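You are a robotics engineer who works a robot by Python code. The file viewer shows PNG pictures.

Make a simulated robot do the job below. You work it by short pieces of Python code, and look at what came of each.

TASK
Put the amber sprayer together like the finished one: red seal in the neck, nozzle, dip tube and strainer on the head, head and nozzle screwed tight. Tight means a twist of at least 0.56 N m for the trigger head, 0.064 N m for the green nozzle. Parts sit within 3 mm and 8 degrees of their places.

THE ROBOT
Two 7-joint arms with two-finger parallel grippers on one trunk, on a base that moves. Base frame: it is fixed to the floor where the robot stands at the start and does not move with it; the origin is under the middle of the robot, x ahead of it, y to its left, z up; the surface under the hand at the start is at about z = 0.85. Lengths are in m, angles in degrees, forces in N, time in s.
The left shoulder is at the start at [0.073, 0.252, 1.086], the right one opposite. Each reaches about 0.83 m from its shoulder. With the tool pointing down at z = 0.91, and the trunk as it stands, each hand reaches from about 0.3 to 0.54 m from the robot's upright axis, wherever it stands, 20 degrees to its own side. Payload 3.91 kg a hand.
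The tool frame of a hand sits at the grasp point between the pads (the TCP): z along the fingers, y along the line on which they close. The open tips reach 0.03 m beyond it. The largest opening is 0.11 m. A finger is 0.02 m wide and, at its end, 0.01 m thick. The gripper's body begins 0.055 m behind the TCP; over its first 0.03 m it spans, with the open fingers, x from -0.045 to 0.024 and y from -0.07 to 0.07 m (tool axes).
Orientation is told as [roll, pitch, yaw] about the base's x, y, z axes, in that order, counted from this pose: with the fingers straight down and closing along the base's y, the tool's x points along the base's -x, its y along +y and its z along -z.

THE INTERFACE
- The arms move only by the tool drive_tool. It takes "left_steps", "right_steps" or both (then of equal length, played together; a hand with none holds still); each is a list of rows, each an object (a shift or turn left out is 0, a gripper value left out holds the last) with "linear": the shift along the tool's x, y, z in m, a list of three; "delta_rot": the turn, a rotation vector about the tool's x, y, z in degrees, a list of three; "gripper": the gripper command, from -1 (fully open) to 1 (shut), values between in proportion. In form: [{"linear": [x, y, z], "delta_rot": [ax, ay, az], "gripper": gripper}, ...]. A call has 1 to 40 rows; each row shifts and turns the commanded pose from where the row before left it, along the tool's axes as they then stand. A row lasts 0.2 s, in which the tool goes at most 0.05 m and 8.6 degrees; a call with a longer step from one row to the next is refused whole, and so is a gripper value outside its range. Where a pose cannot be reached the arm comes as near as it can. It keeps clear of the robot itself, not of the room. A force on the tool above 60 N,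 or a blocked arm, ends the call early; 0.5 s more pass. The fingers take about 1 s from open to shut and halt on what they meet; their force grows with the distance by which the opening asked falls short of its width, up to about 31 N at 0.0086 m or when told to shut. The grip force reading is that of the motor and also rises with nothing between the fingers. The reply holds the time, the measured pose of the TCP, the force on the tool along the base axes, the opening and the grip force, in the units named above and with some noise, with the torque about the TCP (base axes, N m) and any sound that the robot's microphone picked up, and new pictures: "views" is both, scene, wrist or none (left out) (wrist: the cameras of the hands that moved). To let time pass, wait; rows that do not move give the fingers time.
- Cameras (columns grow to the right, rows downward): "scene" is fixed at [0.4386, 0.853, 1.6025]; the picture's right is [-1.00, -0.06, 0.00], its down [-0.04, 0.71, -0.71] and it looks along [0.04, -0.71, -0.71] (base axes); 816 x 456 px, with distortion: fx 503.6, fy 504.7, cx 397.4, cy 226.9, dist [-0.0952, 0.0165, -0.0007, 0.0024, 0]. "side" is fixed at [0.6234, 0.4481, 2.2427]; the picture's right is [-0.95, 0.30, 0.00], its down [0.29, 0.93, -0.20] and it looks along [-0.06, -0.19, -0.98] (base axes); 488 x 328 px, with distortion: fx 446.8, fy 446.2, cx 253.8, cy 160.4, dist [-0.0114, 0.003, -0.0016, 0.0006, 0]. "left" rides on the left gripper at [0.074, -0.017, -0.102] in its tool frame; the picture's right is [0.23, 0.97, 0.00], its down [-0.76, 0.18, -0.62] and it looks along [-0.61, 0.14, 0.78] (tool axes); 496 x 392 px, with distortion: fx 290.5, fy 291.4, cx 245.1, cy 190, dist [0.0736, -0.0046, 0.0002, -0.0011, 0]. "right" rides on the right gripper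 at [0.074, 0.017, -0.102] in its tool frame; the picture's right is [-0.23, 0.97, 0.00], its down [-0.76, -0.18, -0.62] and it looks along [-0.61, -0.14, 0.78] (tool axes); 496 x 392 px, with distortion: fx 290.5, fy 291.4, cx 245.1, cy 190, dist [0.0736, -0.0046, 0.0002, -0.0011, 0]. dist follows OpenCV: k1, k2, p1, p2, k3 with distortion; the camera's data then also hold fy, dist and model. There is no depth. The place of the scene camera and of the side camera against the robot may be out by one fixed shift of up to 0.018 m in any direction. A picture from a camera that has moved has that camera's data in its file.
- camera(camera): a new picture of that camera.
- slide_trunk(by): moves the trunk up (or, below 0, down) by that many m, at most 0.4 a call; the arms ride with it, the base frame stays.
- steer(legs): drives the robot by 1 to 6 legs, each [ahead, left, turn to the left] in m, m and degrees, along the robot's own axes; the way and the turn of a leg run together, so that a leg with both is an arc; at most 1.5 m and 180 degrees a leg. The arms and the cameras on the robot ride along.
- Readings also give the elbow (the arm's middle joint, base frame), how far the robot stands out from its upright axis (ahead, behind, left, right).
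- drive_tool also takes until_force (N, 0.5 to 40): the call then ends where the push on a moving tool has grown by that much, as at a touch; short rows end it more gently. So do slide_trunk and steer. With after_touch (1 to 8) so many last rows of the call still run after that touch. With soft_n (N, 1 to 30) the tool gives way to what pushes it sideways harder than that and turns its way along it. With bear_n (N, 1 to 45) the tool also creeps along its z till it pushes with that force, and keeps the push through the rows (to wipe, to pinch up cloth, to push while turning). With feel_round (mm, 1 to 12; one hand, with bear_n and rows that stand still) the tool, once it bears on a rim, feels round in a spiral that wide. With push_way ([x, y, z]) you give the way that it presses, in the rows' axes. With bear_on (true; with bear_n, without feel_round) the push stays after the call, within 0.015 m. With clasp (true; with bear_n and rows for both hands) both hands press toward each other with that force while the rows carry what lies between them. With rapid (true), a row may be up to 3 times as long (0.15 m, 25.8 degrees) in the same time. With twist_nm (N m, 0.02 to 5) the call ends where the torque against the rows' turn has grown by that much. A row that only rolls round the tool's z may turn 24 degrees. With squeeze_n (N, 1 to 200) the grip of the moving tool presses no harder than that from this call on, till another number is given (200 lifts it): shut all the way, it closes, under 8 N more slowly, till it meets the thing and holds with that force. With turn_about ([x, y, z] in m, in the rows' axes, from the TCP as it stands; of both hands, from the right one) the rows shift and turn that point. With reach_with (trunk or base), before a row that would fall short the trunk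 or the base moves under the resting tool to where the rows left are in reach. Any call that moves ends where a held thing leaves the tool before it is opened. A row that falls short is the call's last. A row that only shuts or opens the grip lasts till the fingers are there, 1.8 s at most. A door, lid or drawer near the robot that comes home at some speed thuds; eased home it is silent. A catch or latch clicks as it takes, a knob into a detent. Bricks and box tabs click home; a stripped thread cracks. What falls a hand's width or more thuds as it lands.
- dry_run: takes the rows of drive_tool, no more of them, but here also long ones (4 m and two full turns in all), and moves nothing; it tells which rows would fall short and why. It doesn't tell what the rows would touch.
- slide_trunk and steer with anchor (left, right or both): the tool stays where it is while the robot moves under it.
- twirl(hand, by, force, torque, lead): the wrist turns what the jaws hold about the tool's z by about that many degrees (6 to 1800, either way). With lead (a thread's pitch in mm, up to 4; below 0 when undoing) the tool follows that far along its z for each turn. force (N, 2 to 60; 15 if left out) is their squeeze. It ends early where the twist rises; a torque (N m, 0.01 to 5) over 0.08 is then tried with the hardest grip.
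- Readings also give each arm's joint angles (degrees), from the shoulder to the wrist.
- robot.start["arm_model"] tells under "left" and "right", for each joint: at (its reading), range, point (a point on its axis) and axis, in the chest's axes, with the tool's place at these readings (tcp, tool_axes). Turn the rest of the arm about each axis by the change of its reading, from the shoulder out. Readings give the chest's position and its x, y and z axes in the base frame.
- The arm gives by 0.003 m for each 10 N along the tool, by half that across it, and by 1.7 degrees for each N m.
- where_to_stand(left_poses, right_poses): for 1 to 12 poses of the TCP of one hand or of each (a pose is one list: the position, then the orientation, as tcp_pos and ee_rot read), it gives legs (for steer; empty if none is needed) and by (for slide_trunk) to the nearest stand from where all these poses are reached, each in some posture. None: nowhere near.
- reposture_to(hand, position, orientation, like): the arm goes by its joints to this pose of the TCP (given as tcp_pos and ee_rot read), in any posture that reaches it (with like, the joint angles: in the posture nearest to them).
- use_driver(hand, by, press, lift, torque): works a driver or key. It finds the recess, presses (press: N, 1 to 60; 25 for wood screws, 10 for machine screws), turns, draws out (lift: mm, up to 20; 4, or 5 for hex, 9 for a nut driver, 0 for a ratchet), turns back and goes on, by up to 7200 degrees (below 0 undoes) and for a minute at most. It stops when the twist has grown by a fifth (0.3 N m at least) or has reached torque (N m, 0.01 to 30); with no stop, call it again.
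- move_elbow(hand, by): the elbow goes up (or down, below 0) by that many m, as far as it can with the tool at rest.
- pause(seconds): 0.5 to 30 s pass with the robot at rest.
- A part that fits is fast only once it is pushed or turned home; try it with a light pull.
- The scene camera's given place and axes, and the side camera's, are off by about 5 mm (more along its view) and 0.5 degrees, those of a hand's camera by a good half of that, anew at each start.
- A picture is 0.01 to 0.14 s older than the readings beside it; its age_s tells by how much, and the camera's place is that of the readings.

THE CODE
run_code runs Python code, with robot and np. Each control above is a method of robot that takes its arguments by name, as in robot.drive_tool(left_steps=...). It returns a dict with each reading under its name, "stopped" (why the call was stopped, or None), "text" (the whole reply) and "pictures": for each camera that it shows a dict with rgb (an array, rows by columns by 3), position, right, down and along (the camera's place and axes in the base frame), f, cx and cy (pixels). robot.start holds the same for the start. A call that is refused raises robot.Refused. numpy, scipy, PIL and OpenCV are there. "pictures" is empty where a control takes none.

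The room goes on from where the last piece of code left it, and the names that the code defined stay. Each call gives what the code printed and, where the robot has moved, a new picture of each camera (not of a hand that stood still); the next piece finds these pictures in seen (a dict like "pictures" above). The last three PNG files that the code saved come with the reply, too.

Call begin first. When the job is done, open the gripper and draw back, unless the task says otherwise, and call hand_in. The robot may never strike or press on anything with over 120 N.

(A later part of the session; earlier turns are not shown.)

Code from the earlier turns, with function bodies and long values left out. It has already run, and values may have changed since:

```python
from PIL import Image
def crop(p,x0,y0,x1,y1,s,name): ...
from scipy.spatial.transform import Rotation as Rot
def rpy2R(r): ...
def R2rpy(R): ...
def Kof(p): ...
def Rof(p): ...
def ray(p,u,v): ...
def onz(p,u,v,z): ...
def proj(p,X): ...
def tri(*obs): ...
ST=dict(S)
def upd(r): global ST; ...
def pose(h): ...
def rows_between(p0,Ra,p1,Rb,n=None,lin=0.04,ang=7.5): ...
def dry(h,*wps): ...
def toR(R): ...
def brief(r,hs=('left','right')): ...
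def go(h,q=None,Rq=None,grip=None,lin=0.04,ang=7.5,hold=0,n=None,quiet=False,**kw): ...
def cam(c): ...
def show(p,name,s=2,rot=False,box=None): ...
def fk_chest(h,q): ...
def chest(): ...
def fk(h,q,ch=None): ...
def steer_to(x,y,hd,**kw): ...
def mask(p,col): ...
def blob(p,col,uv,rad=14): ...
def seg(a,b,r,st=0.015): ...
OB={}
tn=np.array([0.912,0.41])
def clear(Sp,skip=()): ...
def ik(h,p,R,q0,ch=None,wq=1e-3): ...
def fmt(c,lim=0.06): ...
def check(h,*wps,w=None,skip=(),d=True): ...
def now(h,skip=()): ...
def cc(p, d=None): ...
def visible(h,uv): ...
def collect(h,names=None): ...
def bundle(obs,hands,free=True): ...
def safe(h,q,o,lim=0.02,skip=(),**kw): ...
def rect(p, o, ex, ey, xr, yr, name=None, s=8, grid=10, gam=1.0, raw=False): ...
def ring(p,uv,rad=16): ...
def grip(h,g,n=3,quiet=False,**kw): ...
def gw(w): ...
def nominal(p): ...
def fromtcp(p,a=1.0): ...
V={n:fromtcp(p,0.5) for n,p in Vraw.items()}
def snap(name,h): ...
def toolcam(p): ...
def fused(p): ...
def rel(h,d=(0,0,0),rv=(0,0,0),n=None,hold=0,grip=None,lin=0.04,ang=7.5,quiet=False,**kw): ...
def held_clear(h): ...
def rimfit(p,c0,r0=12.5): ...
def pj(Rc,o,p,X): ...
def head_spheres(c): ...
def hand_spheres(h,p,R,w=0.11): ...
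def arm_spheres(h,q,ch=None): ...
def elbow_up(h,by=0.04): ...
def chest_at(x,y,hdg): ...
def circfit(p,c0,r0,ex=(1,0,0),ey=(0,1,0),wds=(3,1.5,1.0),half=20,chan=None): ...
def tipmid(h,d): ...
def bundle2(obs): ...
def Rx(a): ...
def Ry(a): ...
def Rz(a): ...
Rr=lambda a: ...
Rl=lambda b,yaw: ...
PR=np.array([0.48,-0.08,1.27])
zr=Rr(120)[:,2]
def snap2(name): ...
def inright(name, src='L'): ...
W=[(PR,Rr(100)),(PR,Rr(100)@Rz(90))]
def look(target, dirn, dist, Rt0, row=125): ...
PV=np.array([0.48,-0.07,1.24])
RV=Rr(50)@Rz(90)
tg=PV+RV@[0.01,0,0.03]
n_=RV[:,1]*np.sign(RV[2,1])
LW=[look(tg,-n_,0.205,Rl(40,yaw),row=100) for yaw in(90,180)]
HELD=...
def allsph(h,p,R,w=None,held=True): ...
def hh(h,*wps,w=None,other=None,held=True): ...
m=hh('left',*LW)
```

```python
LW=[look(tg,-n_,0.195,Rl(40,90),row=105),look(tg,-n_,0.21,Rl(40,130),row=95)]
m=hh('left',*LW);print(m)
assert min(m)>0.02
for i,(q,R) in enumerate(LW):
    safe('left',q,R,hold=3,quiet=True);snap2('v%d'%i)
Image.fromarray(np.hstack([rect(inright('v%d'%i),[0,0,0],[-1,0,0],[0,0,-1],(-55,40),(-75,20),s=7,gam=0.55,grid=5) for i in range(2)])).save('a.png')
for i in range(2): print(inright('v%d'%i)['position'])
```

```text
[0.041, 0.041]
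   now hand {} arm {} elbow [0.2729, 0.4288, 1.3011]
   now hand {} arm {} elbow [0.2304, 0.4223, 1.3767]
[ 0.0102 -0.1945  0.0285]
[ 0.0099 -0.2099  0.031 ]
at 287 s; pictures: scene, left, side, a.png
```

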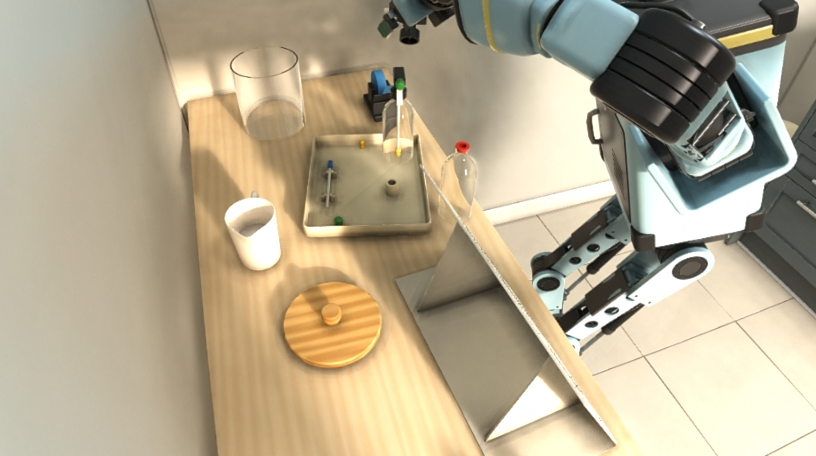

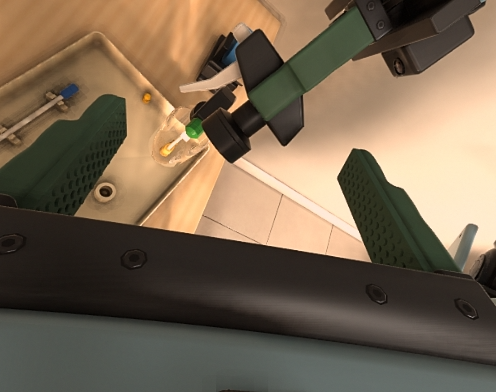

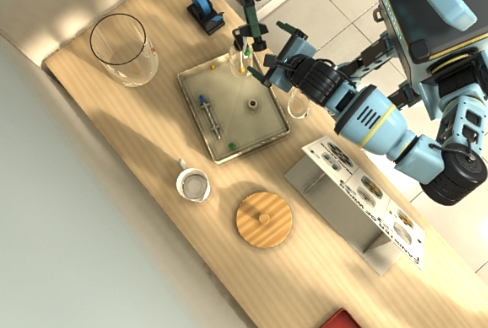

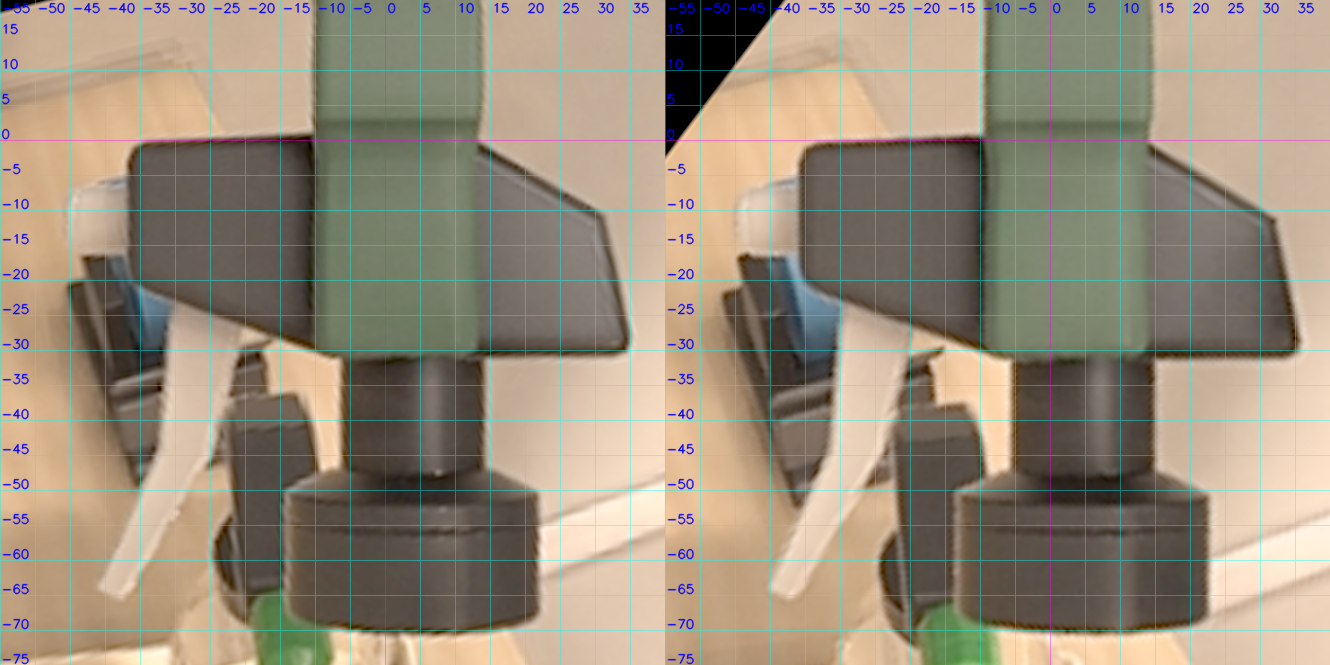

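```python
SPOUT=np.array([0.0457,0,0.011]);COL=np.array([-0.0037,0,0.0665])
W=[([0.5,0.2,1.33],Rl(30,110)),([0.5,0.26,1.25],[0,0,90])];print(hh('left',*W))
for w_ in W: safe('left',*w_,quiet=True)
safe('right',[0.5,-0.10,1.26],Rr(20)@Rz(30),quiet=True);safe('right',[0.52,-0.13,1.26],[0,0,-80])
NZ=np.array([0.6087,0.1168,0.867])
for st in [(0.075,-0.2,-6),(0.06,-0.14,-6),(0.08,-0.15,-12),(0.1,-0.2,0),(0.05,-0.1,-15)]:
    ch=chest_at(*st)
    for q3 in(-115,-140):
        q,e,ea=ik('left',np.array([*NZ[:2],0.889]),rpy2R([0,0,90]),[125,40,q3,90,-80,60,-20.],ch)
        print(st,round(0.286-np.dot(st[:2],tn),3),q.round(0),round(e,3),fk('left',q,ch)[2][3].round(2),fmt(clear(arm_spheres('left',q,ch)),0.1))
    print('    right',fmt(clear(arm_spheres('right',ST['right_joint angles'],ch)),0.15))
```

```text
[0.05, 0.201]
   now hand {} arm {} elbow [0.2455, 0.417, 1.372]
   now hand {} arm {} elbow [0.2457, 0.415, 1.3691]
   now hand {} arm {} elbow [0.2768, -0.3743, 1.3912]
right pos [0.5203, -0.1283, 1.2585] rot [-0.2, -0.3, -80.1] F [0.4, 1.4, 0.7] M [-0.02, -0.01, -0.04] w 0.0232 ff 30.8 q [150.0, 14.1, -111.4, 64.1, -52.0, 98.3, -54.4]
   > right joints allow a turn about the tool's z of: [240.0, -120.0]
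   now hand {} arm {} elbow [0.2927, -0.3251, 1.3889]
(0.075, -0.2, -6) 0.3 [ 120.   55. -123.   95.  -86.   65.  -47.] 0.0 [0.38 0.28 1.21] {'card': -0.01, 'jug': 0.087}
(0.075, -0.2, -6) 0.3 [ 129.   51. -136.   95.  -80.   58.  -48.] 0.0 [0.39 0.27 1.24] {'card': 0.009, 'jug': 0.087}
    right {'sidewall': 0.066}
(0.06, -0.14, -6) 0.289 [ 119.   47. -121.   92.  -85.   65.  -41.] 0.0 [0.4  0.31 1.21] {'card': -0.002, 'jug': 0.087}
(0.06, -0.14, -6) 0.289 [ 127.   43. -134.   92.  -78.   57.  -43.] 0.0 [0.41 0.29 1.24] {'card': 0.015, 'jug': 0.087}
    right {'sidewall': 0.126}
(0.08, -0.15, -12) 0.275 [ 122.   60. -125.  103.  -90.   65.  -37.] 0.0 [0.42 0.32 1.21] {'card': 0.008, 'jug': 0.087}
(0.08, -0.15, -12) 0.275 [ 133.   55. -140.  103.  -84.   57.  -37.] 0.0 [0.43 0.3  1.25] {'card': 0.026, 'jug': 0.087}
    right {'sidewall': 0.099}
(0.1, -0.2, 0) 0.277 [ 119.   49. -121.   95.  -86.   65.  -46.] 0.0 [0.39 0.29 1.21] {'card': -0.01, 'jug': 0.087}
(0.1, -0.2, 0) 0.277 [ 127.   44. -134.   95.  -79.   57.  -47.] 0.0 [0.4  0.27 1.24] {'card': 0.012, 'jug': 0.087}
    right {'sidewall': 0.07}
(0.05, -0.1, -15) 0.281 [ 121.   56. -123.   99.  -88.   65.  -34.] 0.0 [0.43 0.33 1.21] {'card': 0.012, 'jug': 0.087}
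(0.05, -0.1, -15) 0.281 [ 129.   52. -135.   99.  -83.   58.  -34.] 0.0 [0.44 0.32 1.24] {'card': 0.027, 'jug': 0.087}
    right {}
at 294 s; pictures: scene, right, left, side
```

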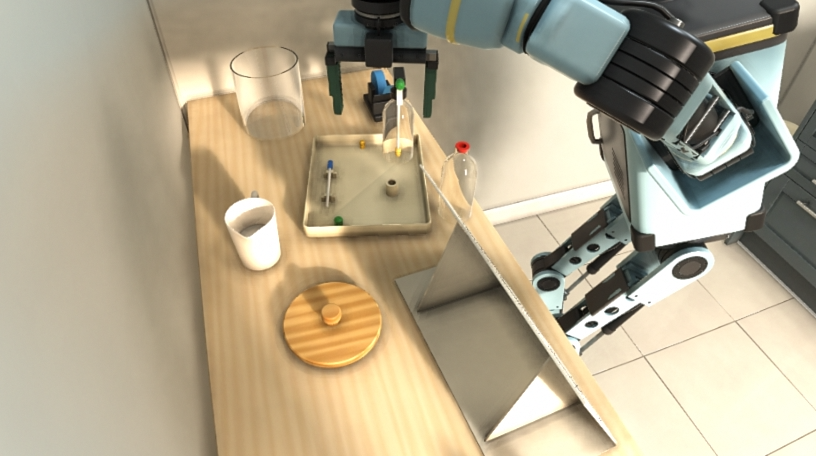

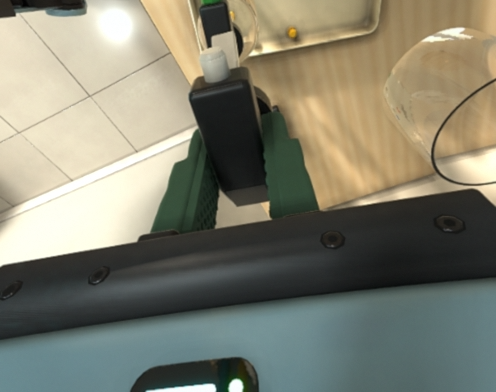

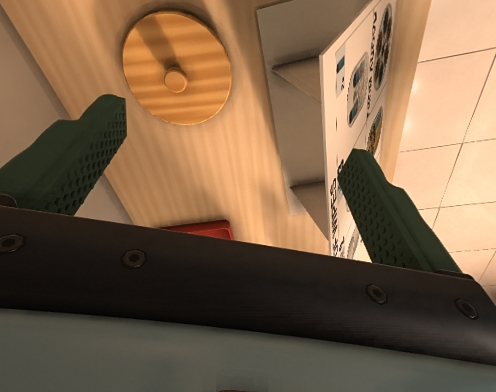

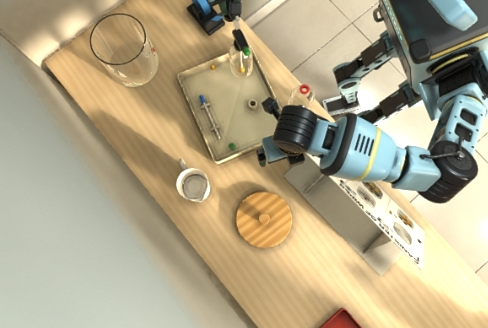

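```python
snap('c0','left')
print(tri((cc(V['c0']),320,55),(cc(V['l0']),30,33),(cc(V['l1']),61,13)))
def body(ch):
    c,C=ch;L=np.array([[x,y,z] for x in(-0.06,0.06) for y in(-0.11,0,0.11) for z in np.arange(-0.35,0.11,0.075)])
    return np.c_[L@C.T+c,np.full(len(L),0.07)]
def chest_h(x,y,hdg,z):
    pit=np.interp(z,[1.0956,1.1365,1.195,1.2034,1.26],[30.7,27.7,21.2,19.9,9]);xo=np.interp(z,[1.0956,1.1365,1.195,1.2034,1.26],[.058,.049,.031,.0236,-0.01])
    return Rz(hdg)@[xo,0,z]+[x,y,0],Rz(hdg)@Ry(pit)
def search(h,p,R,q0,zs=(1.197,1.25),xs=None,ys=np.arange(-0.3,0.16,0.05),hs=(-30,-20,-10,0,10,20),top=10):
    out=[];o='right' if h=='left' else 'left'
    for z in zs:
      for y in ys:
        for dd in(0.26,0.31,0.36):
          x=(0.286-dd-0.41*y)/0.912
          for hg in hs:
            ch=chest_h(x,y,hg,z);sh=fk(h,q0,ch)[2][1]
            if np.linalg.norm(sh-(p-R[:,2]*0.19))>0.60: continue
            oc=min(clear(arm_spheres(o,ST[o+'_joint angles'],ch)).values());bc=min(clear(body(ch)).values())
            if oc<0.05 or bc<0.04: continue
            q,e,ea=ik(h,p,R,q0,ch)
            if e>0.002: continue
            c=clear(arm_spheres(h,q,ch));out.append((round(min(c.values()),3),min(c,key=c.get),z,round(x,3),round(y,2),hg,q.round(0),fk(h,q,ch)[2][3].round(2),round(oc,2),round(bc,2)))
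    for r_ in sorted(out,key=lambda t:-t[0])[:top]: print(r_)
search('left',np.array([*NZ[:2],0.889]),rpy2R([0,0,90]),[122,40,-120,90,-85,62,-30.],top=16)
```

```text
(array([0.4455, 0.2361, 1.1134]), array([0.0004, 0.0003, 0.0006]))
(np.float64(0.046), 'card', 1.25, np.float64(0.051), np.float64(-0.05), -30, array([ 110.,   66., -132.,  101.,  -93.,   56.,  -25.]), array([0.47, 0.34, 1.25]), np.float64(0.21), np.float64(0.11))
(np.float64(0.046), 'card', 1.25, np.float64(0.029), np.float64(-0.0), -30, array([ 107.,   57., -129.,   94.,  -89.,   56.,  -24.]), array([0.48, 0.34, 1.25]), np.float64(0.27), np.float64(0.11))
(np.float64(0.042), 'card', 1.25, np.float64(0.006), np.float64(0.05), -30, array([ 104.,   48., -125.,   85.,  -84.,   57.,  -25.]), array([0.47, 0.34, 1.24]), np.float64(0.32), np.float64(0.11))
(np.float64(0.039), 'card', 1.25, np.float64(0.073), np.float64(-0.1), -30, array([ 108.,   76., -129.,  107.,  -98.,   59.,  -28.]), array([0.46, 0.33, 1.24]), np.float64(0.16), np.float64(0.11))
(np.float64(0.037), 'card', 1.25, np.float64(0.073), np.float64(-0.1), -20, array([ 108.,   58., -130.,   98.,  -91.,   56.,  -31.]), array([0.45, 0.32, 1.25]), np.float64(0.18), np.float64(0.13))
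(np.float64(0.037), 'card', 1.25, np.float64(0.051), np.float64(-0.05), -20, array([ 105.,   50., -126.,   91.,  -87.,   57.,  -30.]), array([0.45, 0.32, 1.25]), np.float64(0.23), np.float64(0.13))
(np.float64(0.035), 'card', 1.25, np.float64(0.029), np.float64(-0.0), -20, array([ 104.,   41., -125.,   83.,  -83.,   57.,  -31.]), array([0.45, 0.33, 1.24]), np.float64(0.29), np.float64(0.13))
(np.float64(0.034), 'card', 1.25, np.float64(-0.016), np.float64(0.1), -30, array([ 100.,   40., -119.,   73.,  -82.,   61.,  -28.]), array([0.46, 0.34, 1.22]), np.float64(0.37), np.float64(0.11))
(np.float64(0.033), 'card', 1.25, np.float64(0.096), np.float64(-0.15), -20, array([ 110.,   67., -132.,  103.,  -94.,   57.,  -34.]), array([0.44, 0.31, 1.25]), np.float64(0.12), np.float64(0.13))
(np.float64(0.029), 'card', 1.25, np.float64(0.031), np.float64(-0.25), 0, array([  96.,   35., -117.,   54.,  -75.,   64.,  -73.]), array([0.33, 0.17, 1.21]), np.float64(0.08), np.float64(0.26))
(np.float64(0.029), 'card', 1.25, np.float64(0.096), np.float64(-0.15), -30, array([ 112.,   86., -132.,  111., -102.,   61.,  -33.]), array([0.44, 0.32, 1.23]), np.float64(0.1), np.float64(0.11))
(np.float64(0.027), 'card', 1.25, np.float64(-0.004), np.float64(-0.05), -30, array([ 105.,   61., -126.,   88.,  -86.,   58.,  -35.]), array([0.43, 0.31, 1.24]), np.float64(0.23), np.float64(0.16))
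(np.float64(0.026), 'card', 1.25, np.float64(0.019), np.float64(-0.1), -30, array([ 108.,   70., -129.,   94.,  -90.,   57.,  -37.]), array([0.43, 0.31, 1.24]), np.float64(0.18), np.float64(0.16))
(np.float64(0.025), 'card', 1.25, np.float64(0.141), np.float64(-0.25), 20, array([  99.,   19., -121.,   63.,  -76.,   61.,  -70.]), array([0.34, 0.18, 1.22]), np.float64(0.09), np.float64(0.2))
(np.float64(0.025), 'card', 1.25, np.float64(0.096), np.float64(-0.15), -10, array([ 106.,   51., -128.,   93.,  -88.,   56.,  -39.]), array([0.42, 0.3 , 1.25]), np.float64(0.13), np.float64(0.14))
(np.float64(0.025), 'card', 1.25, np.float64(0.073), np.float64(-0.1), -10, array([ 104.,   42., -126.,   87.,  -85.,   57.,  -38.]), array([0.43, 0.3 , 1.24]), np.float64(0.19), np.float64(0.14))
at 294 s; pictures: none, as the robot has not moved
```

```python
ca=np.array([0.4455,0.2361,1.114]);e2=onz(cc(V['c0']),333,250,1.1134);dd=(e2-ca);dd[2]=0;dd/=np.linalg.norm(dd);print(dd)
cb=ca+dd*0.43;fa=onz(cc(V['n2']),281,140,0.85);print(fa);fa=np.array([0.315,0.172,0.85]);fb=fa+dd*0.43
OB['card']=np.array(sum([seg(ca+(fa-ca)*t,cb+(fb-cb)*t,0.006) for t in np.linspace(0,1,22)],[]))
r=upd(robot.slide_trunk(by=0.05));print(r['text'])
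r=steer_to(0.04,-0.03,-28);now('left');now('right')
```

```text
[-0.446  0.895  0.   ]
[0.3122 0.1732 0.85  ]
t: 295.8
left_tcp_pos: [0.496, 0.2626, 1.3055]
left_ee_rot: [-0.9, -0.3, 90.3]
left_force: [0.2, -0.6, 0.1]
left_moment: [0.01, -0.04, -0.01]
left_grip_width: 0.1102
left_finger_force: 0.2
left_joint angles: [136.5, 37.4, -93.2, 71.9, -71.4, 111.8, -52.4]
left_elbow: [0.2565, 0.4118, 1.3693]
right_tcp_pos: [0.5142, -0.128, 1.3144]
right_ee_rot: [0.9, -0.2, -79.9]
right_force: [0.4, 1.0, -0.6]
right_moment: [-0.01, 0.02, -0.05]
right_grip_width: 0.0232
right_finger_force: 30.9
right_joint angles: [137.0, 13.4, -95.1, 57.3, -65.5, 107.7, -53.4]
right_elbow: [0.2938, -0.3225, 1.3951]
right hand out of reach, approached as far as the arm can: row 1
trunk travel left (down, up): [-0.479, 0.035]
robot x, y, heading: [-0.0201, -0.0216, -0.1]
stands out: [0.593, 0.28, 0.499, 0.371]
chest position: [-0.0086, -0.0192, 1.2308]
chest axes: [[0.9641, 0.0007, -0.2655], [-0.0007, 1.0, 0.0], [0.2655, 0.0002, 0.9641]]
t: 298.5
left_tcp_pos: [0.6271, -0.0179, 1.3061]
left_ee_rot: [-0.9, -0.3, 62.6]
left_force: [0.0, -0.3, 0.5]
left_moment: [-0.02, 0.0, -0.03]
left_grip_width: 0.1102
left_finger_force: 0.0
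left_joint angles: [136.5, 37.4, -93.2, 71.9, -71.4, 111.8, -52.4]
left_elbow: [0.4842, 0.225, 1.3694]
right_tcp_pos: [0.4622, -0.3739, 1.314]
right_ee_rot: [0.9, -0.1, -107.8]
right_force: [0.6, 0.0, -0.3]
right_moment: [-0.03, 0.03, 0.02]
right_grip_width: 0.0232
right_finger_force: 30.9
right_joint angles: [137.0, 13.4, -95.1, 57.3, -65.5, 107.7, -53.4]
right_elbow: [0.1774, -0.4439, 1.3957]
trunk travel left (down, up): [-0.479, 0.035]
robot x, y, heading: [0.0411, -0.0273, -27.7]
stands out: [0.593, 0.28, 0.499, 0.372]
chest position: [0.0504, -0.0349, 1.2304]
chest axes: [[0.8546, -0.4463, -0.2654], [0.4629, 0.8864, 0.0002], [0.2351, -0.123, 0.9641]]
   now hand {} arm {} elbow [0.4842, 0.225, 1.3694]
   now hand {} arm {} elbow [0.1774, -0.4439, 1.3957]
at 299 s; pictures: scene, right, left, side
```

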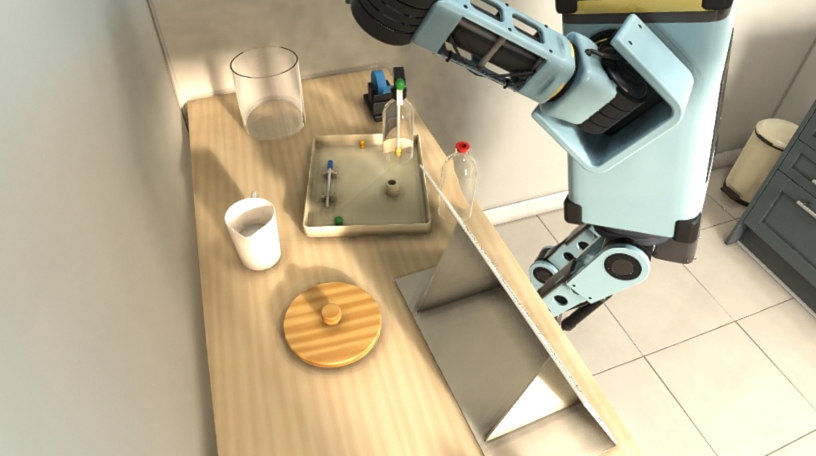

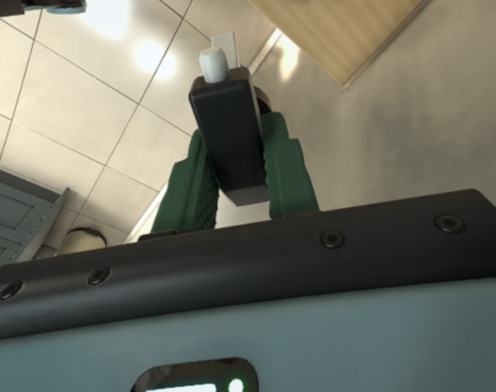

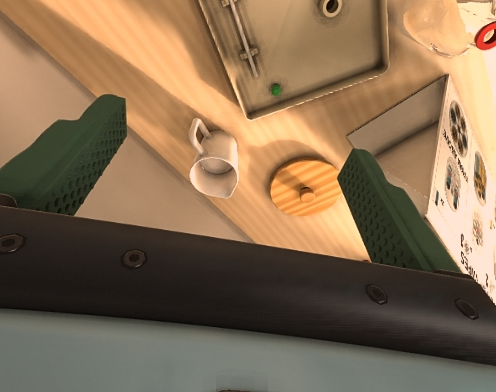

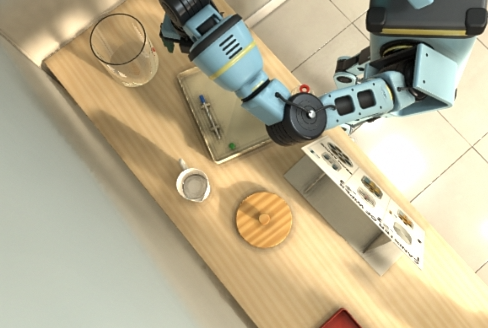

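```python
check('left',([0.61,0.11,1.15],[0,0,96]),([0.61,0.117,1.0],[0,0,96]),([0.609,0.117,0.89],[0,0,96]),w=0.035)
safe('left',[0.61,0.11,1.15],[0,0,96],grip=gw(0.04),quiet=True);elbow_up('left',0.05)
safe('left',[0.609,0.117,1.02],[0,0,96],hold=2,quiet=True);snap('z0','left');elbow_up('left',0.04)
safe('left',[0.609,0.117,0.94],[0,0,96],hold=3,lin=0.03);snap('z1','left')
NZT=np.array([0.6087,0.1168,0.872])
Image.fromarray(np.hstack([rect(V[n],NZT,[0,-1,0],[1,0,0],(-16,16),(-16,16),s=16,grid=5,gam=0.7) for n in('z0','z1')])).save('a.png')
```

```text
to [0.61 0.11 1.15] hand {} arm {} q [ 129.   66. -101.  103.  -78.   99.  -20.] err 0.0 0.0 elbow [0.45 0.37 1.29]
  to [0.61  0.117 1.   ] hand {} arm {'card': 0.056} q [ 115.   69. -108.  106.  -89.   80.  -19.] err 0.0 0.0 elbow [0.45 0.38 1.24]
  to [0.609 0.117 0.89 ] hand {'table': 0.01, 'jug': 0.04} arm {'card': 0.028} q [ 104.   65. -113.  101.  -96.   66.  -19.] err 0.0 0.0 elbow [0.47 0.36 1.21]
  dry: every row is in reach
   now hand {} arm {} elbow [0.4492, 0.3706, 1.2996]
   elbow [0.4339, 0.3622, 1.3532] [151.6, 60.4, -132.5, 102.6, -69.1, 86.2, -23.1] None
   now hand {} arm {} elbow [0.4532, 0.3675, 1.2808]
   elbow [0.4513, 0.3542, 1.3214] [140.0, 59.8, -142.0, 105.2, -77.6, 67.2, -21.4] None
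left pos [0.6111, 0.1191, 0.9427] rot [-0.2, 0.2, 95.6] F [0.4, -0.4, -0.4] M [0.02, 0.01, -0.02] w 0.0407 ff 0.0 q [120.8, 64.7, -126.2, 104.4, -89.0, 66.7, -19.5]
   > left joints allow a turn about the tool's z of: [150.0, -190.0]
   now hand {'jug': 0.041} arm {'card': 0.049} elbow [0.4637, 0.3636, 1.2516]
at 306 s; pictures: scene, left, side, a.png
```

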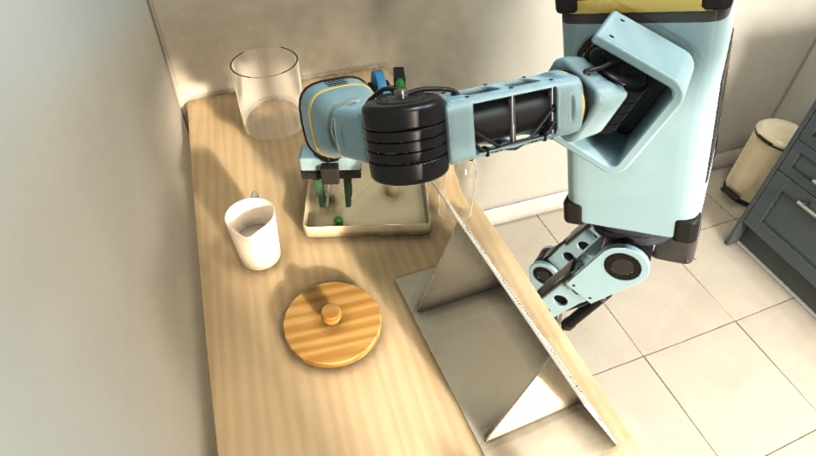

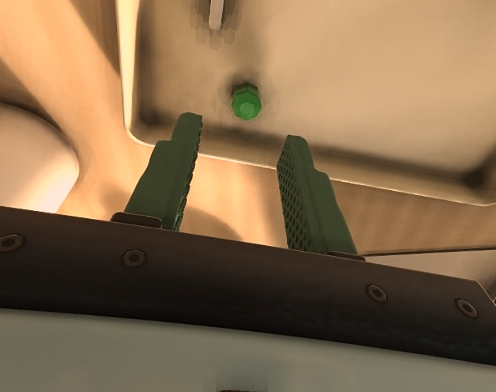

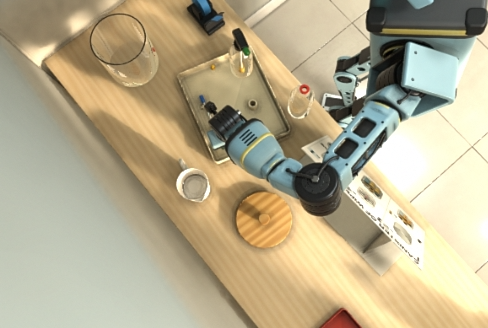

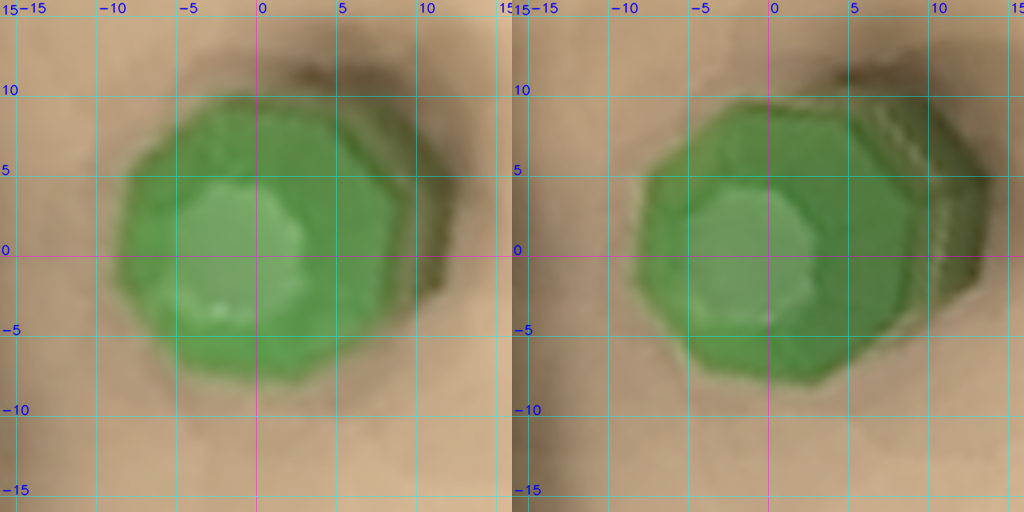

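```python
NZT=np.array([0.6095,0.1165,0.872])
elbow_up('left',0.04)
safe('left',[*NZT[:2],0.915],[0,0,82],hold=2,grip=gw(0.034),lin=0.02);snap('z2','left');pf,Rf=fused(V['z2']);print(pf,R2rpy(Rf))
elbow_up('left',0.04)
rel('left',[*(NZT-pf)[:2],0.8885-pf[2]],lin=0.009,until_force=3);now('left')
snap('z3','left');print(fused(V['z3'])[0])
rect(toolcam(V['z3']),[0,0,fused(V['z3'])[0][2]-0.872],[0,1,0],[-1,0,0],(-25,25),(-16,16),'a.png',s=16,grid=5,gam=0.7);
```

```text
elbow [0.4702, 0.3426, 1.2887] [131.8, 58.8, -143.3, 103.9, -82.6, 57.9, -20.2] None
left pos [0.6081, 0.1181, 0.9161] rot [-0.1, 0.3, 81.9] F [-0.3, -0.4, 0.9] M [0.0, -0.01, 0.0] w 0.0337 ff 0.1 q [125.1, 60.6, -137.3, 103.4, -86.8, 58.5, -32.6]
   > left joints allow a turn about the tool's z of: [140.0, -200.0]
   now hand {'table': 0.036, 'jug': 0.049} arm {'card': 0.046} elbow [0.4737, 0.3463, 1.2649]
[0.6084 0.119  0.9159] [-0.0974  0.2749 81.8876]
   elbow [0.4749, 0.3345, 1.2786] [127.8, 57.8, -143.2, 102.8, -84.1, 54.8, -32.9] None
left pos [0.6103, 0.1143, 0.8908] rot [0.0, 0.2, 82.0] F [0.2, 0.6, 0.4] M [0.04, 0.0, 0.0] w 0.0337 ff 0.1 q [119.9, 58.4, -136.6, 100.4, -87.7, 55.1, -32.3]
   > left joints allow a turn about the tool's z of: [140.0, -200.0]
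   now hand {'table': 0.011, 'jug': 0.049} arm {'card': 0.044} elbow [0.4779, 0.3341, 1.2553]
[0.6109 0.1158 0.8898]
at 311 s; pictures: scene, left, side, a.png
```

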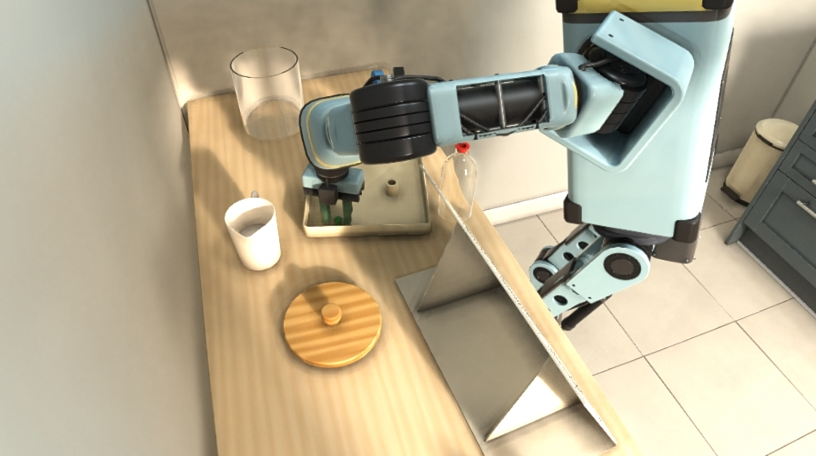

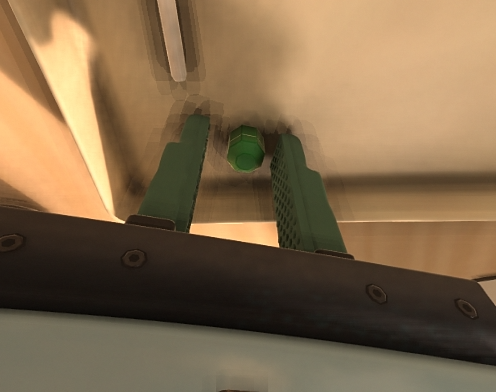

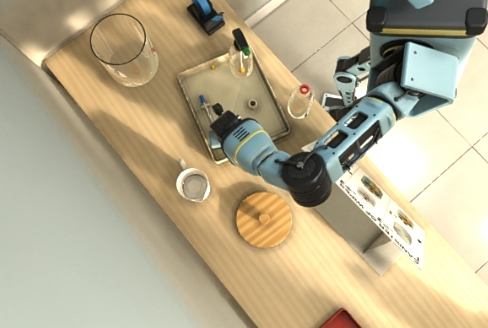

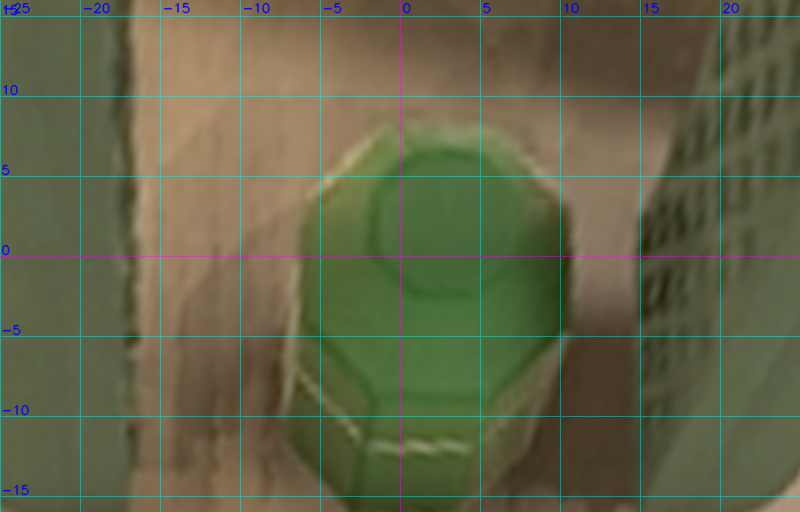

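```python
def relt(h,d=(0,0,0),rv=(0,0,0),n=1,hold=0,grip=None,quiet=False,**kw):
    rows=[{'linear':[float(x)/n for x in d],'delta_rot':[float(x)/n for x in rv]} for _ in range(n)]
    if grip is not None:
        for x in rows: x['gripper']=float(grip)
    r=upd(robot.drive_tool(**{h+'_steps':rows+[{'linear':[0,0,0]}]*hold},**kw))
    if not quiet: brief(r,(h,))
    return r
relt('left',[0.0003,0.002,0.001],quiet=True)
grip('left',gw(0.023),1,True)
snap('z4','left');zt=fused(V['z4'])[0][2]-0.872;print(zt)
grip('left',1,2,squeeze_n=20)
rel('left',[0,0,0.03],lin=0.015,hold=1);now('left')
snap('z5','left')
Image.fromarray(np.hstack([rect(toolcam(V[n]),[0,0,zt],[0,1,0],[-1,0,0],(-18,18),(-22,14),s=16,grid=5,gam=0.7) for n in('z4','z5')])).save('a.png')
```

```text
0.017083675876249815
left pos [0.6087, 0.114, 0.8893] rot [0.0, 0.2, 82.1] F [-0.2, -0.1, -0.2] M [0.02, 0.01, -0.01] w 0.0173 ff 18.4 q [119.8, 59.1, -135.6, 101.3, -88.7, 55.8, -31.6]
   > left joints allow a turn about the tool's z of: [140.0, -200.0]
left pos [0.609, 0.1148, 0.9175] rot [0.0, 0.3, 82.0] F [0.2, 0.1, 0.1] M [0.01, -0.01, 0.0] w 0.0173 ff 18.3 q [119.4, 62.9, -128.3, 103.4, -89.6, 63.1, -32.1]
   > left joints allow a turn about the tool's z of: [140.0, -200.0]
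   now hand {'table': 0.037, 'jug': 0.051} arm {'card': 0.043} elbow [0.4697, 0.3545, 1.247]
at 315 s; pictures: scene, left, side, a.png
```

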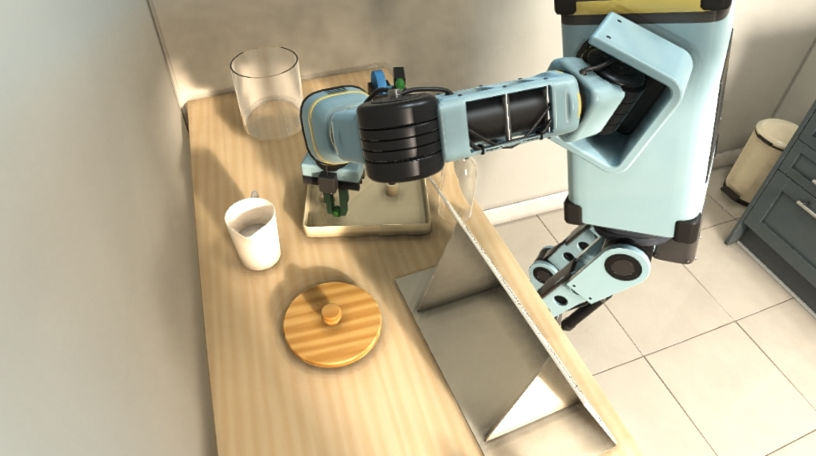

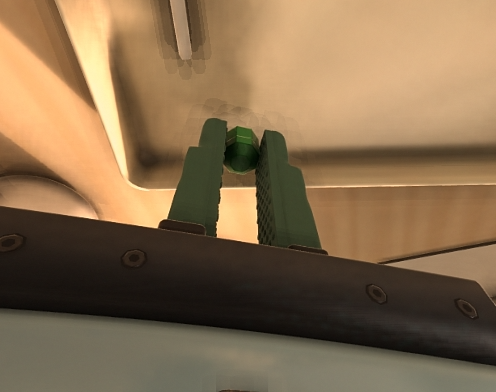

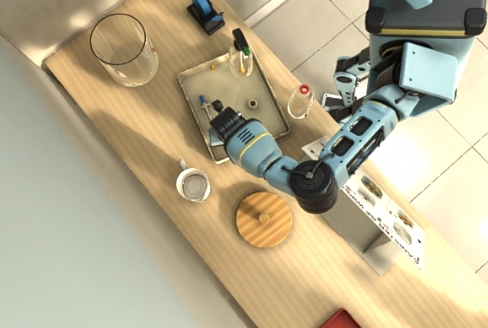

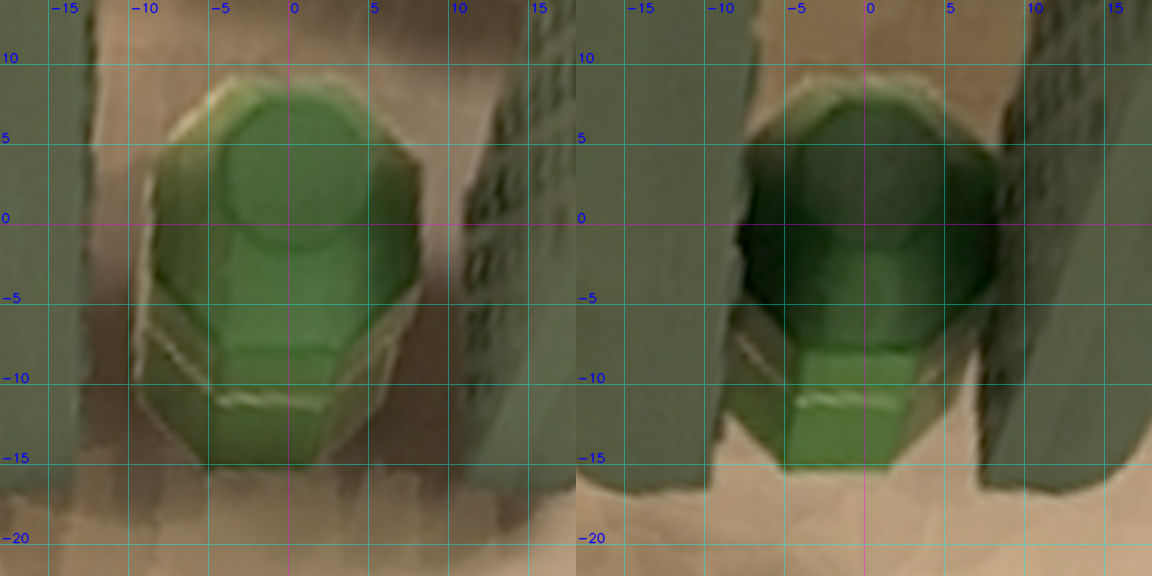

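```python
NOZ=np.array([-0.0007,0,0.0335])
HELD['left']=np.array([[0,0,0.024,0.0105]])
safe('left',[0.609,0.115,1.05],[0,0,82],quiet=True);safe('left',[0.60,0.09,1.25],[0,0,90],quiet=True)
r=steer_to(-0.02,-0.03,0);now('left');now('right')
PV=np.array([0.49,-0.06,1.22]);RV=Rr(50)
def nozpose(gap,yaw,pr_=None):
    p,R=pr_ or (PV,RV);Rl_=R@RV.T@Rl(40,yaw);return p+R@(SPOUT+[gap,0,0])-Rl_@NOZ,Rl_
print(pose('left')[0],pose('right')[0])
check('right',([0.5,-0.12,1.27],Rr(25)),(PV,RV));print(hh('right',([0.5,-0.12,1.27],Rr(25)),(PV,RV)))
LW=[nozpose(0.12,120),nozpose(0.05,180),nozpose(0.012,270),nozpose(-0.008,270),nozpose(-0.008,180),nozpose(-0.008,90),nozpose(-0.008,0),nozpose(-0.008,-40)]
check('left',*LW);print(hh('left',*LW,other=(PV,RV),held=False))
```

```text
now hand {} arm {} elbow [0.45, 0.3775, 1.2707]
   now hand {} arm {} elbow [0.4504, 0.3412, 1.3498]
t: 319.9
left_tcp_pos: [0.4236, 0.3272, 1.2498]
left_ee_rot: [-0.1, -0.1, 116.8]
left_force: [0.8, -0.5, 0.8]
left_moment: [0.0, 0.01, -0.01]
left_grip_width: 0.0173
left_finger_force: 18.6
left_joint angles: [145.6, 58.1, -106.9, 95.5, -67.7, 105.6, -25.3]
left_elbow: [0.1751, 0.4861, 1.3471]
right_tcp_pos: [0.5129, -0.1463, 1.3156]
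right_ee_rot: [0.9, -0.1, -80.7]
right_force: [0.4, -0.7, -0.5]
right_moment: [0.02, 0.05, 0.01]
right_grip_width: 0.0232
right_finger_force: 31.0
right_joint angles: [136.4, 13.5, -93.6, 57.3, -66.6, 108.3, -53.1]
right_elbow: [0.2928, -0.3364, 1.3918]
trunk travel left (down, up): [-0.479, 0.036]
robot x, y, heading: [-0.0204, -0.0326, -0.6]
stands out: [0.593, 0.28, 0.592, 0.371]
chest position: [-0.0088, -0.0329, 1.2312]
chest axes: [[0.9638, -0.01, -0.2665], [0.0105, 0.9999, 0.0004], [0.2665, -0.0032, 0.9638]]
   now hand {} arm {} elbow [0.1751, 0.4861, 1.3471]
   now hand {} arm {} elbow [0.2928, -0.3364, 1.3918]
[0.4236 0.3272 1.2498] [ 0.5129 -0.1463  1.3156]
  to [ 0.5  -0.12  1.27] hand {} arm {} q [127.  26. -87.  75. -58.  87. -37.] err 0.0 0.0 elbow [ 0.29 -0.41  1.34]
  to [ 0.49 -0.06  1.22] hand {} arm {} q [113.  32. -81.  88. -55.  61. -38.] err 0.0 0.0 elbow [ 0.3  -0.44  1.27]
  dry: every row is in reach
[0.29, 0.264]
  to [0.4903 0.076  1.3659] hand {} arm {} q [138.  32. -92.  71. -40.  84. -13.] err 0.0 0.0 elbow [0.27 0.37 1.38]
  to [0.4907 0.0315 1.3119] hand {} arm {} q [ 141.   30. -106.   78.  -33.   70.   44.] err 0.0 0.0 elbow [0.27 0.36 1.4 ]
  to [0.49   0.0076 1.2823] hand {} arm {} q [ 151.   23. -127.   81.  -13.   59.  122.] err 0.0 0.0 elbow [0.25 0.32 1.44]
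  to [ 0.49   -0.0053  1.267 ] hand {} arm {} q [ 150.   21. -127.   82.  -14.   57.  122.] err 0.0 0.0 elbow [0.26 0.32 1.44]
  to [ 0.4907 -0.0058  1.2675] hand {} arm {} q [ 138.   27. -108.   82.  -35.   62.   46.] err 0.0 0.0 elbow [0.28 0.34 1.38]
  to [ 0.49   -0.0063  1.2679] hand {} arm {} q [127.  28. -91.  82. -49.  69. -36.] err 0.0 0.0 elbow [0.3  0.35 1.34]
  to [ 0.4893 -0.0058  1.2675] hand {} arm {} q [ 118.   28.  -76.   82.  -61.   76. -120.] err 0.0 0.0 elbow [0.31 0.34 1.3 ]
  to [ 0.4895 -0.0055  1.2672] hand {} arm {} q [ 108.   24.  -61.   82.  -72.   85. -156.] err 0.0 0.0 elbow [0.33 0.33 1.26]
  dry: every row is in reach
[0.115, 0.046, 0.011, 0.001, 0.0, 0.0, 0.0, 0.0]
at 320 s; pictures: scene, right, left, side
```

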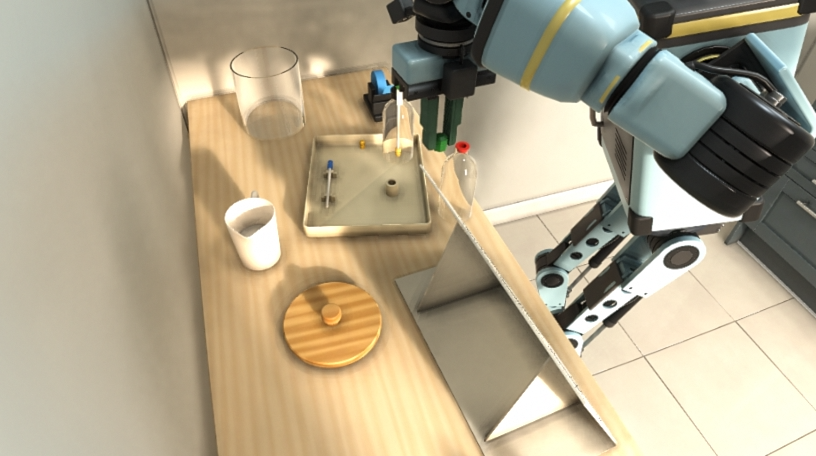

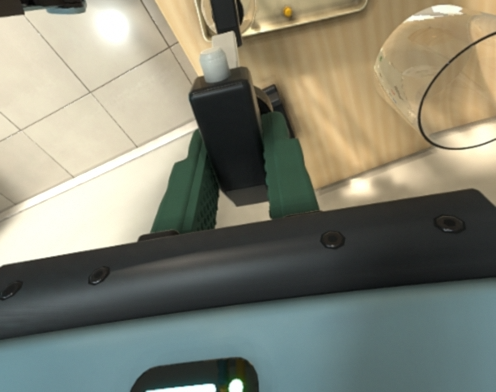

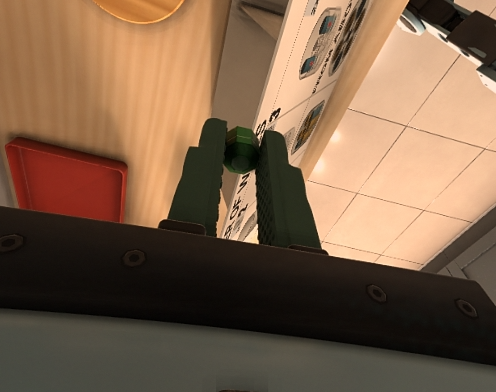

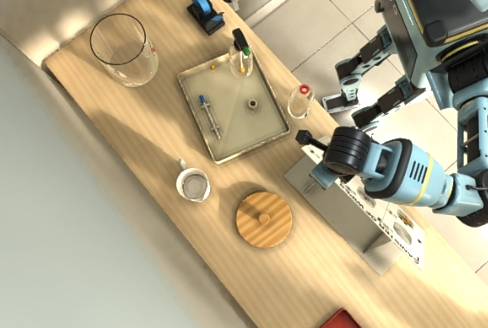

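```python
safe('right',[0.5,-0.12,1.27],Rr(25),quiet=True);safe('right',PV,RV,hold=2)
snap('w_R','right');prf=fused(V['w_R']);print(prf[0],PV)
safe('left',[0.47,0.2,1.36],Rl(25,120),quiet=True)
safe('left',*nozpose(0.10,150,prf),quiet=True)
safe('left',*nozpose(0.04,180,prf),quiet=True)
safe('left',*nozpose(0.015,180,prf),hold=3,lin=0.008,until_force=3);snap2('w0')
def nozviews(nm,gap):
    a=rect(toolcam(V[nm+'L']),[0,0,NOZ[2]+gap],[0,1,0],[-1,0,0],(-18,18),(-24,16),s=14,grid=5,gam=0.6)
    b=rect(toolcam(V[nm+'R']),[0,0,0.011],[0,1,0],[1,0,0],(-18,18),(26,66),s=14,grid=5,gam=0.6)
    return np.hstack([a,b])
Image.fromarray(nozviews('w0',0.015)).save('a.png')
pl_,Rl_=fused(V['w0L']);pr_,Rr_=fused(V['w0R']);print('spout in left frame',Rl_.T@(pr_+Rr_@SPOUT-pl_),Rl_.T@Rr_[:,0])
```

```text
now hand {} arm {} elbow [0.2969, -0.411, 1.3401]
right pos [0.489, -0.0618, 1.2196] rot [-0.1, 49.9, -89.8] F [0.5, -0.3, -0.4] M [-0.02, 0.01, 0.0] w 0.0232 ff 31.1 q [112.4, 32.1, -80.3, 88.1, -55.6, 62.2, -37.5]
   > right joints allow a turn about the tool's z of: [260.0, -140.0]
   now hand {} arm {} elbow [0.3012, -0.4338, 1.2673]
[ 0.4909 -0.0616  1.2208] [ 0.49 -0.06  1.22]
   now hand {} arm {} elbow [0.2326, 0.4133, 1.3909]
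   now hand {} arm {} elbow [0.2671, 0.3675, 1.3845]
   now hand {} arm {} elbow [0.2695, 0.3547, 1.392]
left pos [0.4935, 0.0086, 1.2851] rot [40.0, 0.1, -179.7] F [0.1, -0.2, -0.4] M [-0.01, -0.03, 0.03] w 0.0173 ff 18.5 q [137.9, 27.8, -106.1, 80.1, -35.0, 64.9, 45.6]
   > left joints allow a turn about the tool's z of: [230.0, -150.0]
   now hand {} arm {} elbow [0.2782, 0.3511, 1.3883]
spout in left frame [-0.0036  0.0006  0.0486] [ 0.0045 -0.0033 -1.    ]
at 329 s; pictures: scene, right, left, side, a.png
```

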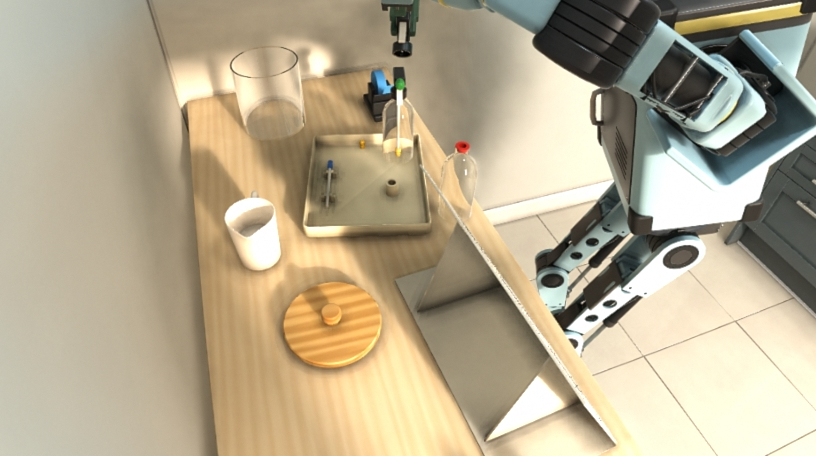

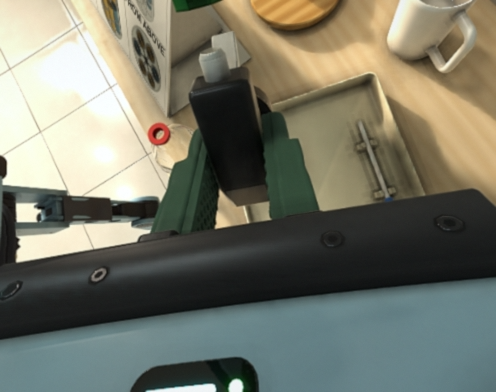

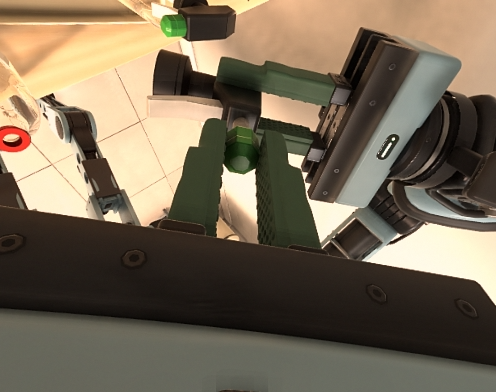

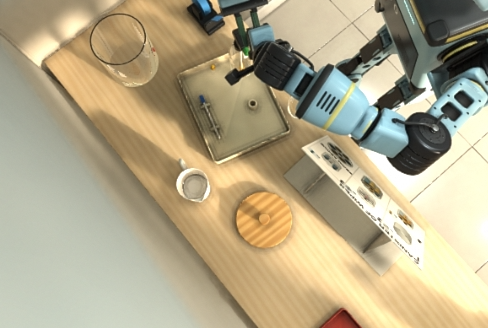

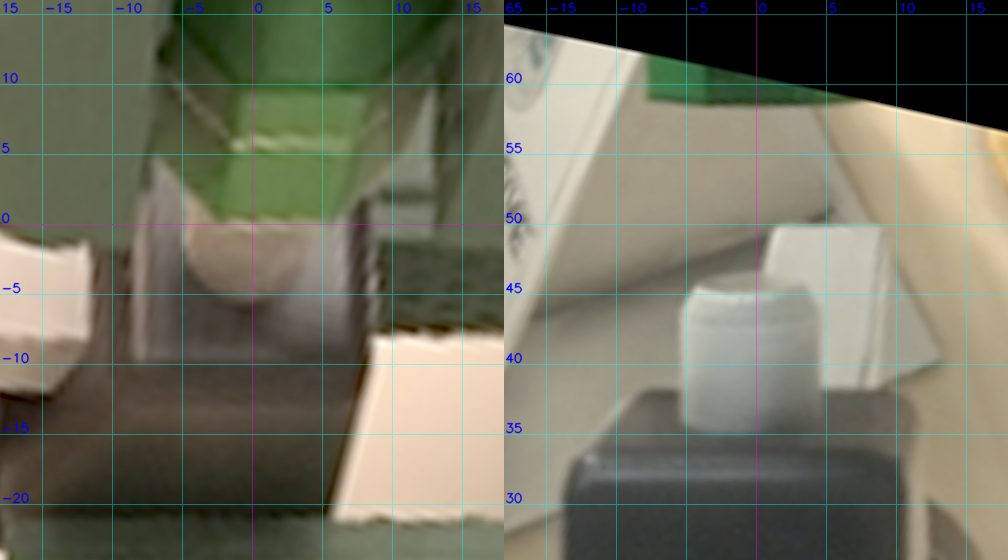

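```python
relt('left',[-0.0031,0.0006,0],quiet=True)
relt('left',[0,0,0],[0,0,-90],n=5,quiet=True,turn_about=list(NOZ))
relt('left',[0,0,0.009],n=3,hold=3,until_force=3);now('left')
snap2('w1')
def relspout(nm):
    pl_,Rl_=fused(V[nm+'L']);pr_,Rr_=fused(V[nm+'R']);print('spout in left frame',Rl_.T@(pr_+Rr_@SPOUT-pl_)-NOZ,Rl_.T@Rr_[:,0],'nozzle in right',Rr_.T@(pl_+Rl_@NOZ-pr_)-SPOUT)
relspout('w1')
Image.fromarray(nozviews('w1',0.006)).save('a.png')
```

```text
left pos [0.4909, 0.003, 1.278] rot [0.2, -40.0, -90.0] F [0.5, -0.5, 0.0] M [0.03, 0.02, 0.04] w 0.0173 ff 18.3 q [149.5, 23.4, -123.8, 81.5, -17.1, 59.0, 124.6]
   > left joints allow a turn about the tool's z of: [320.0, -60.0]
   now hand {} arm {} elbow [0.2566, 0.3252, 1.4296]
spout in left frame [ 0.0003 -0.0007  0.0059] [ 0.0024  0.0007 -1.    ] nozzle in right [ 0.0059  0.0007 -0.0003]
at 332 s; pictures: scene, left, side, a.png
```

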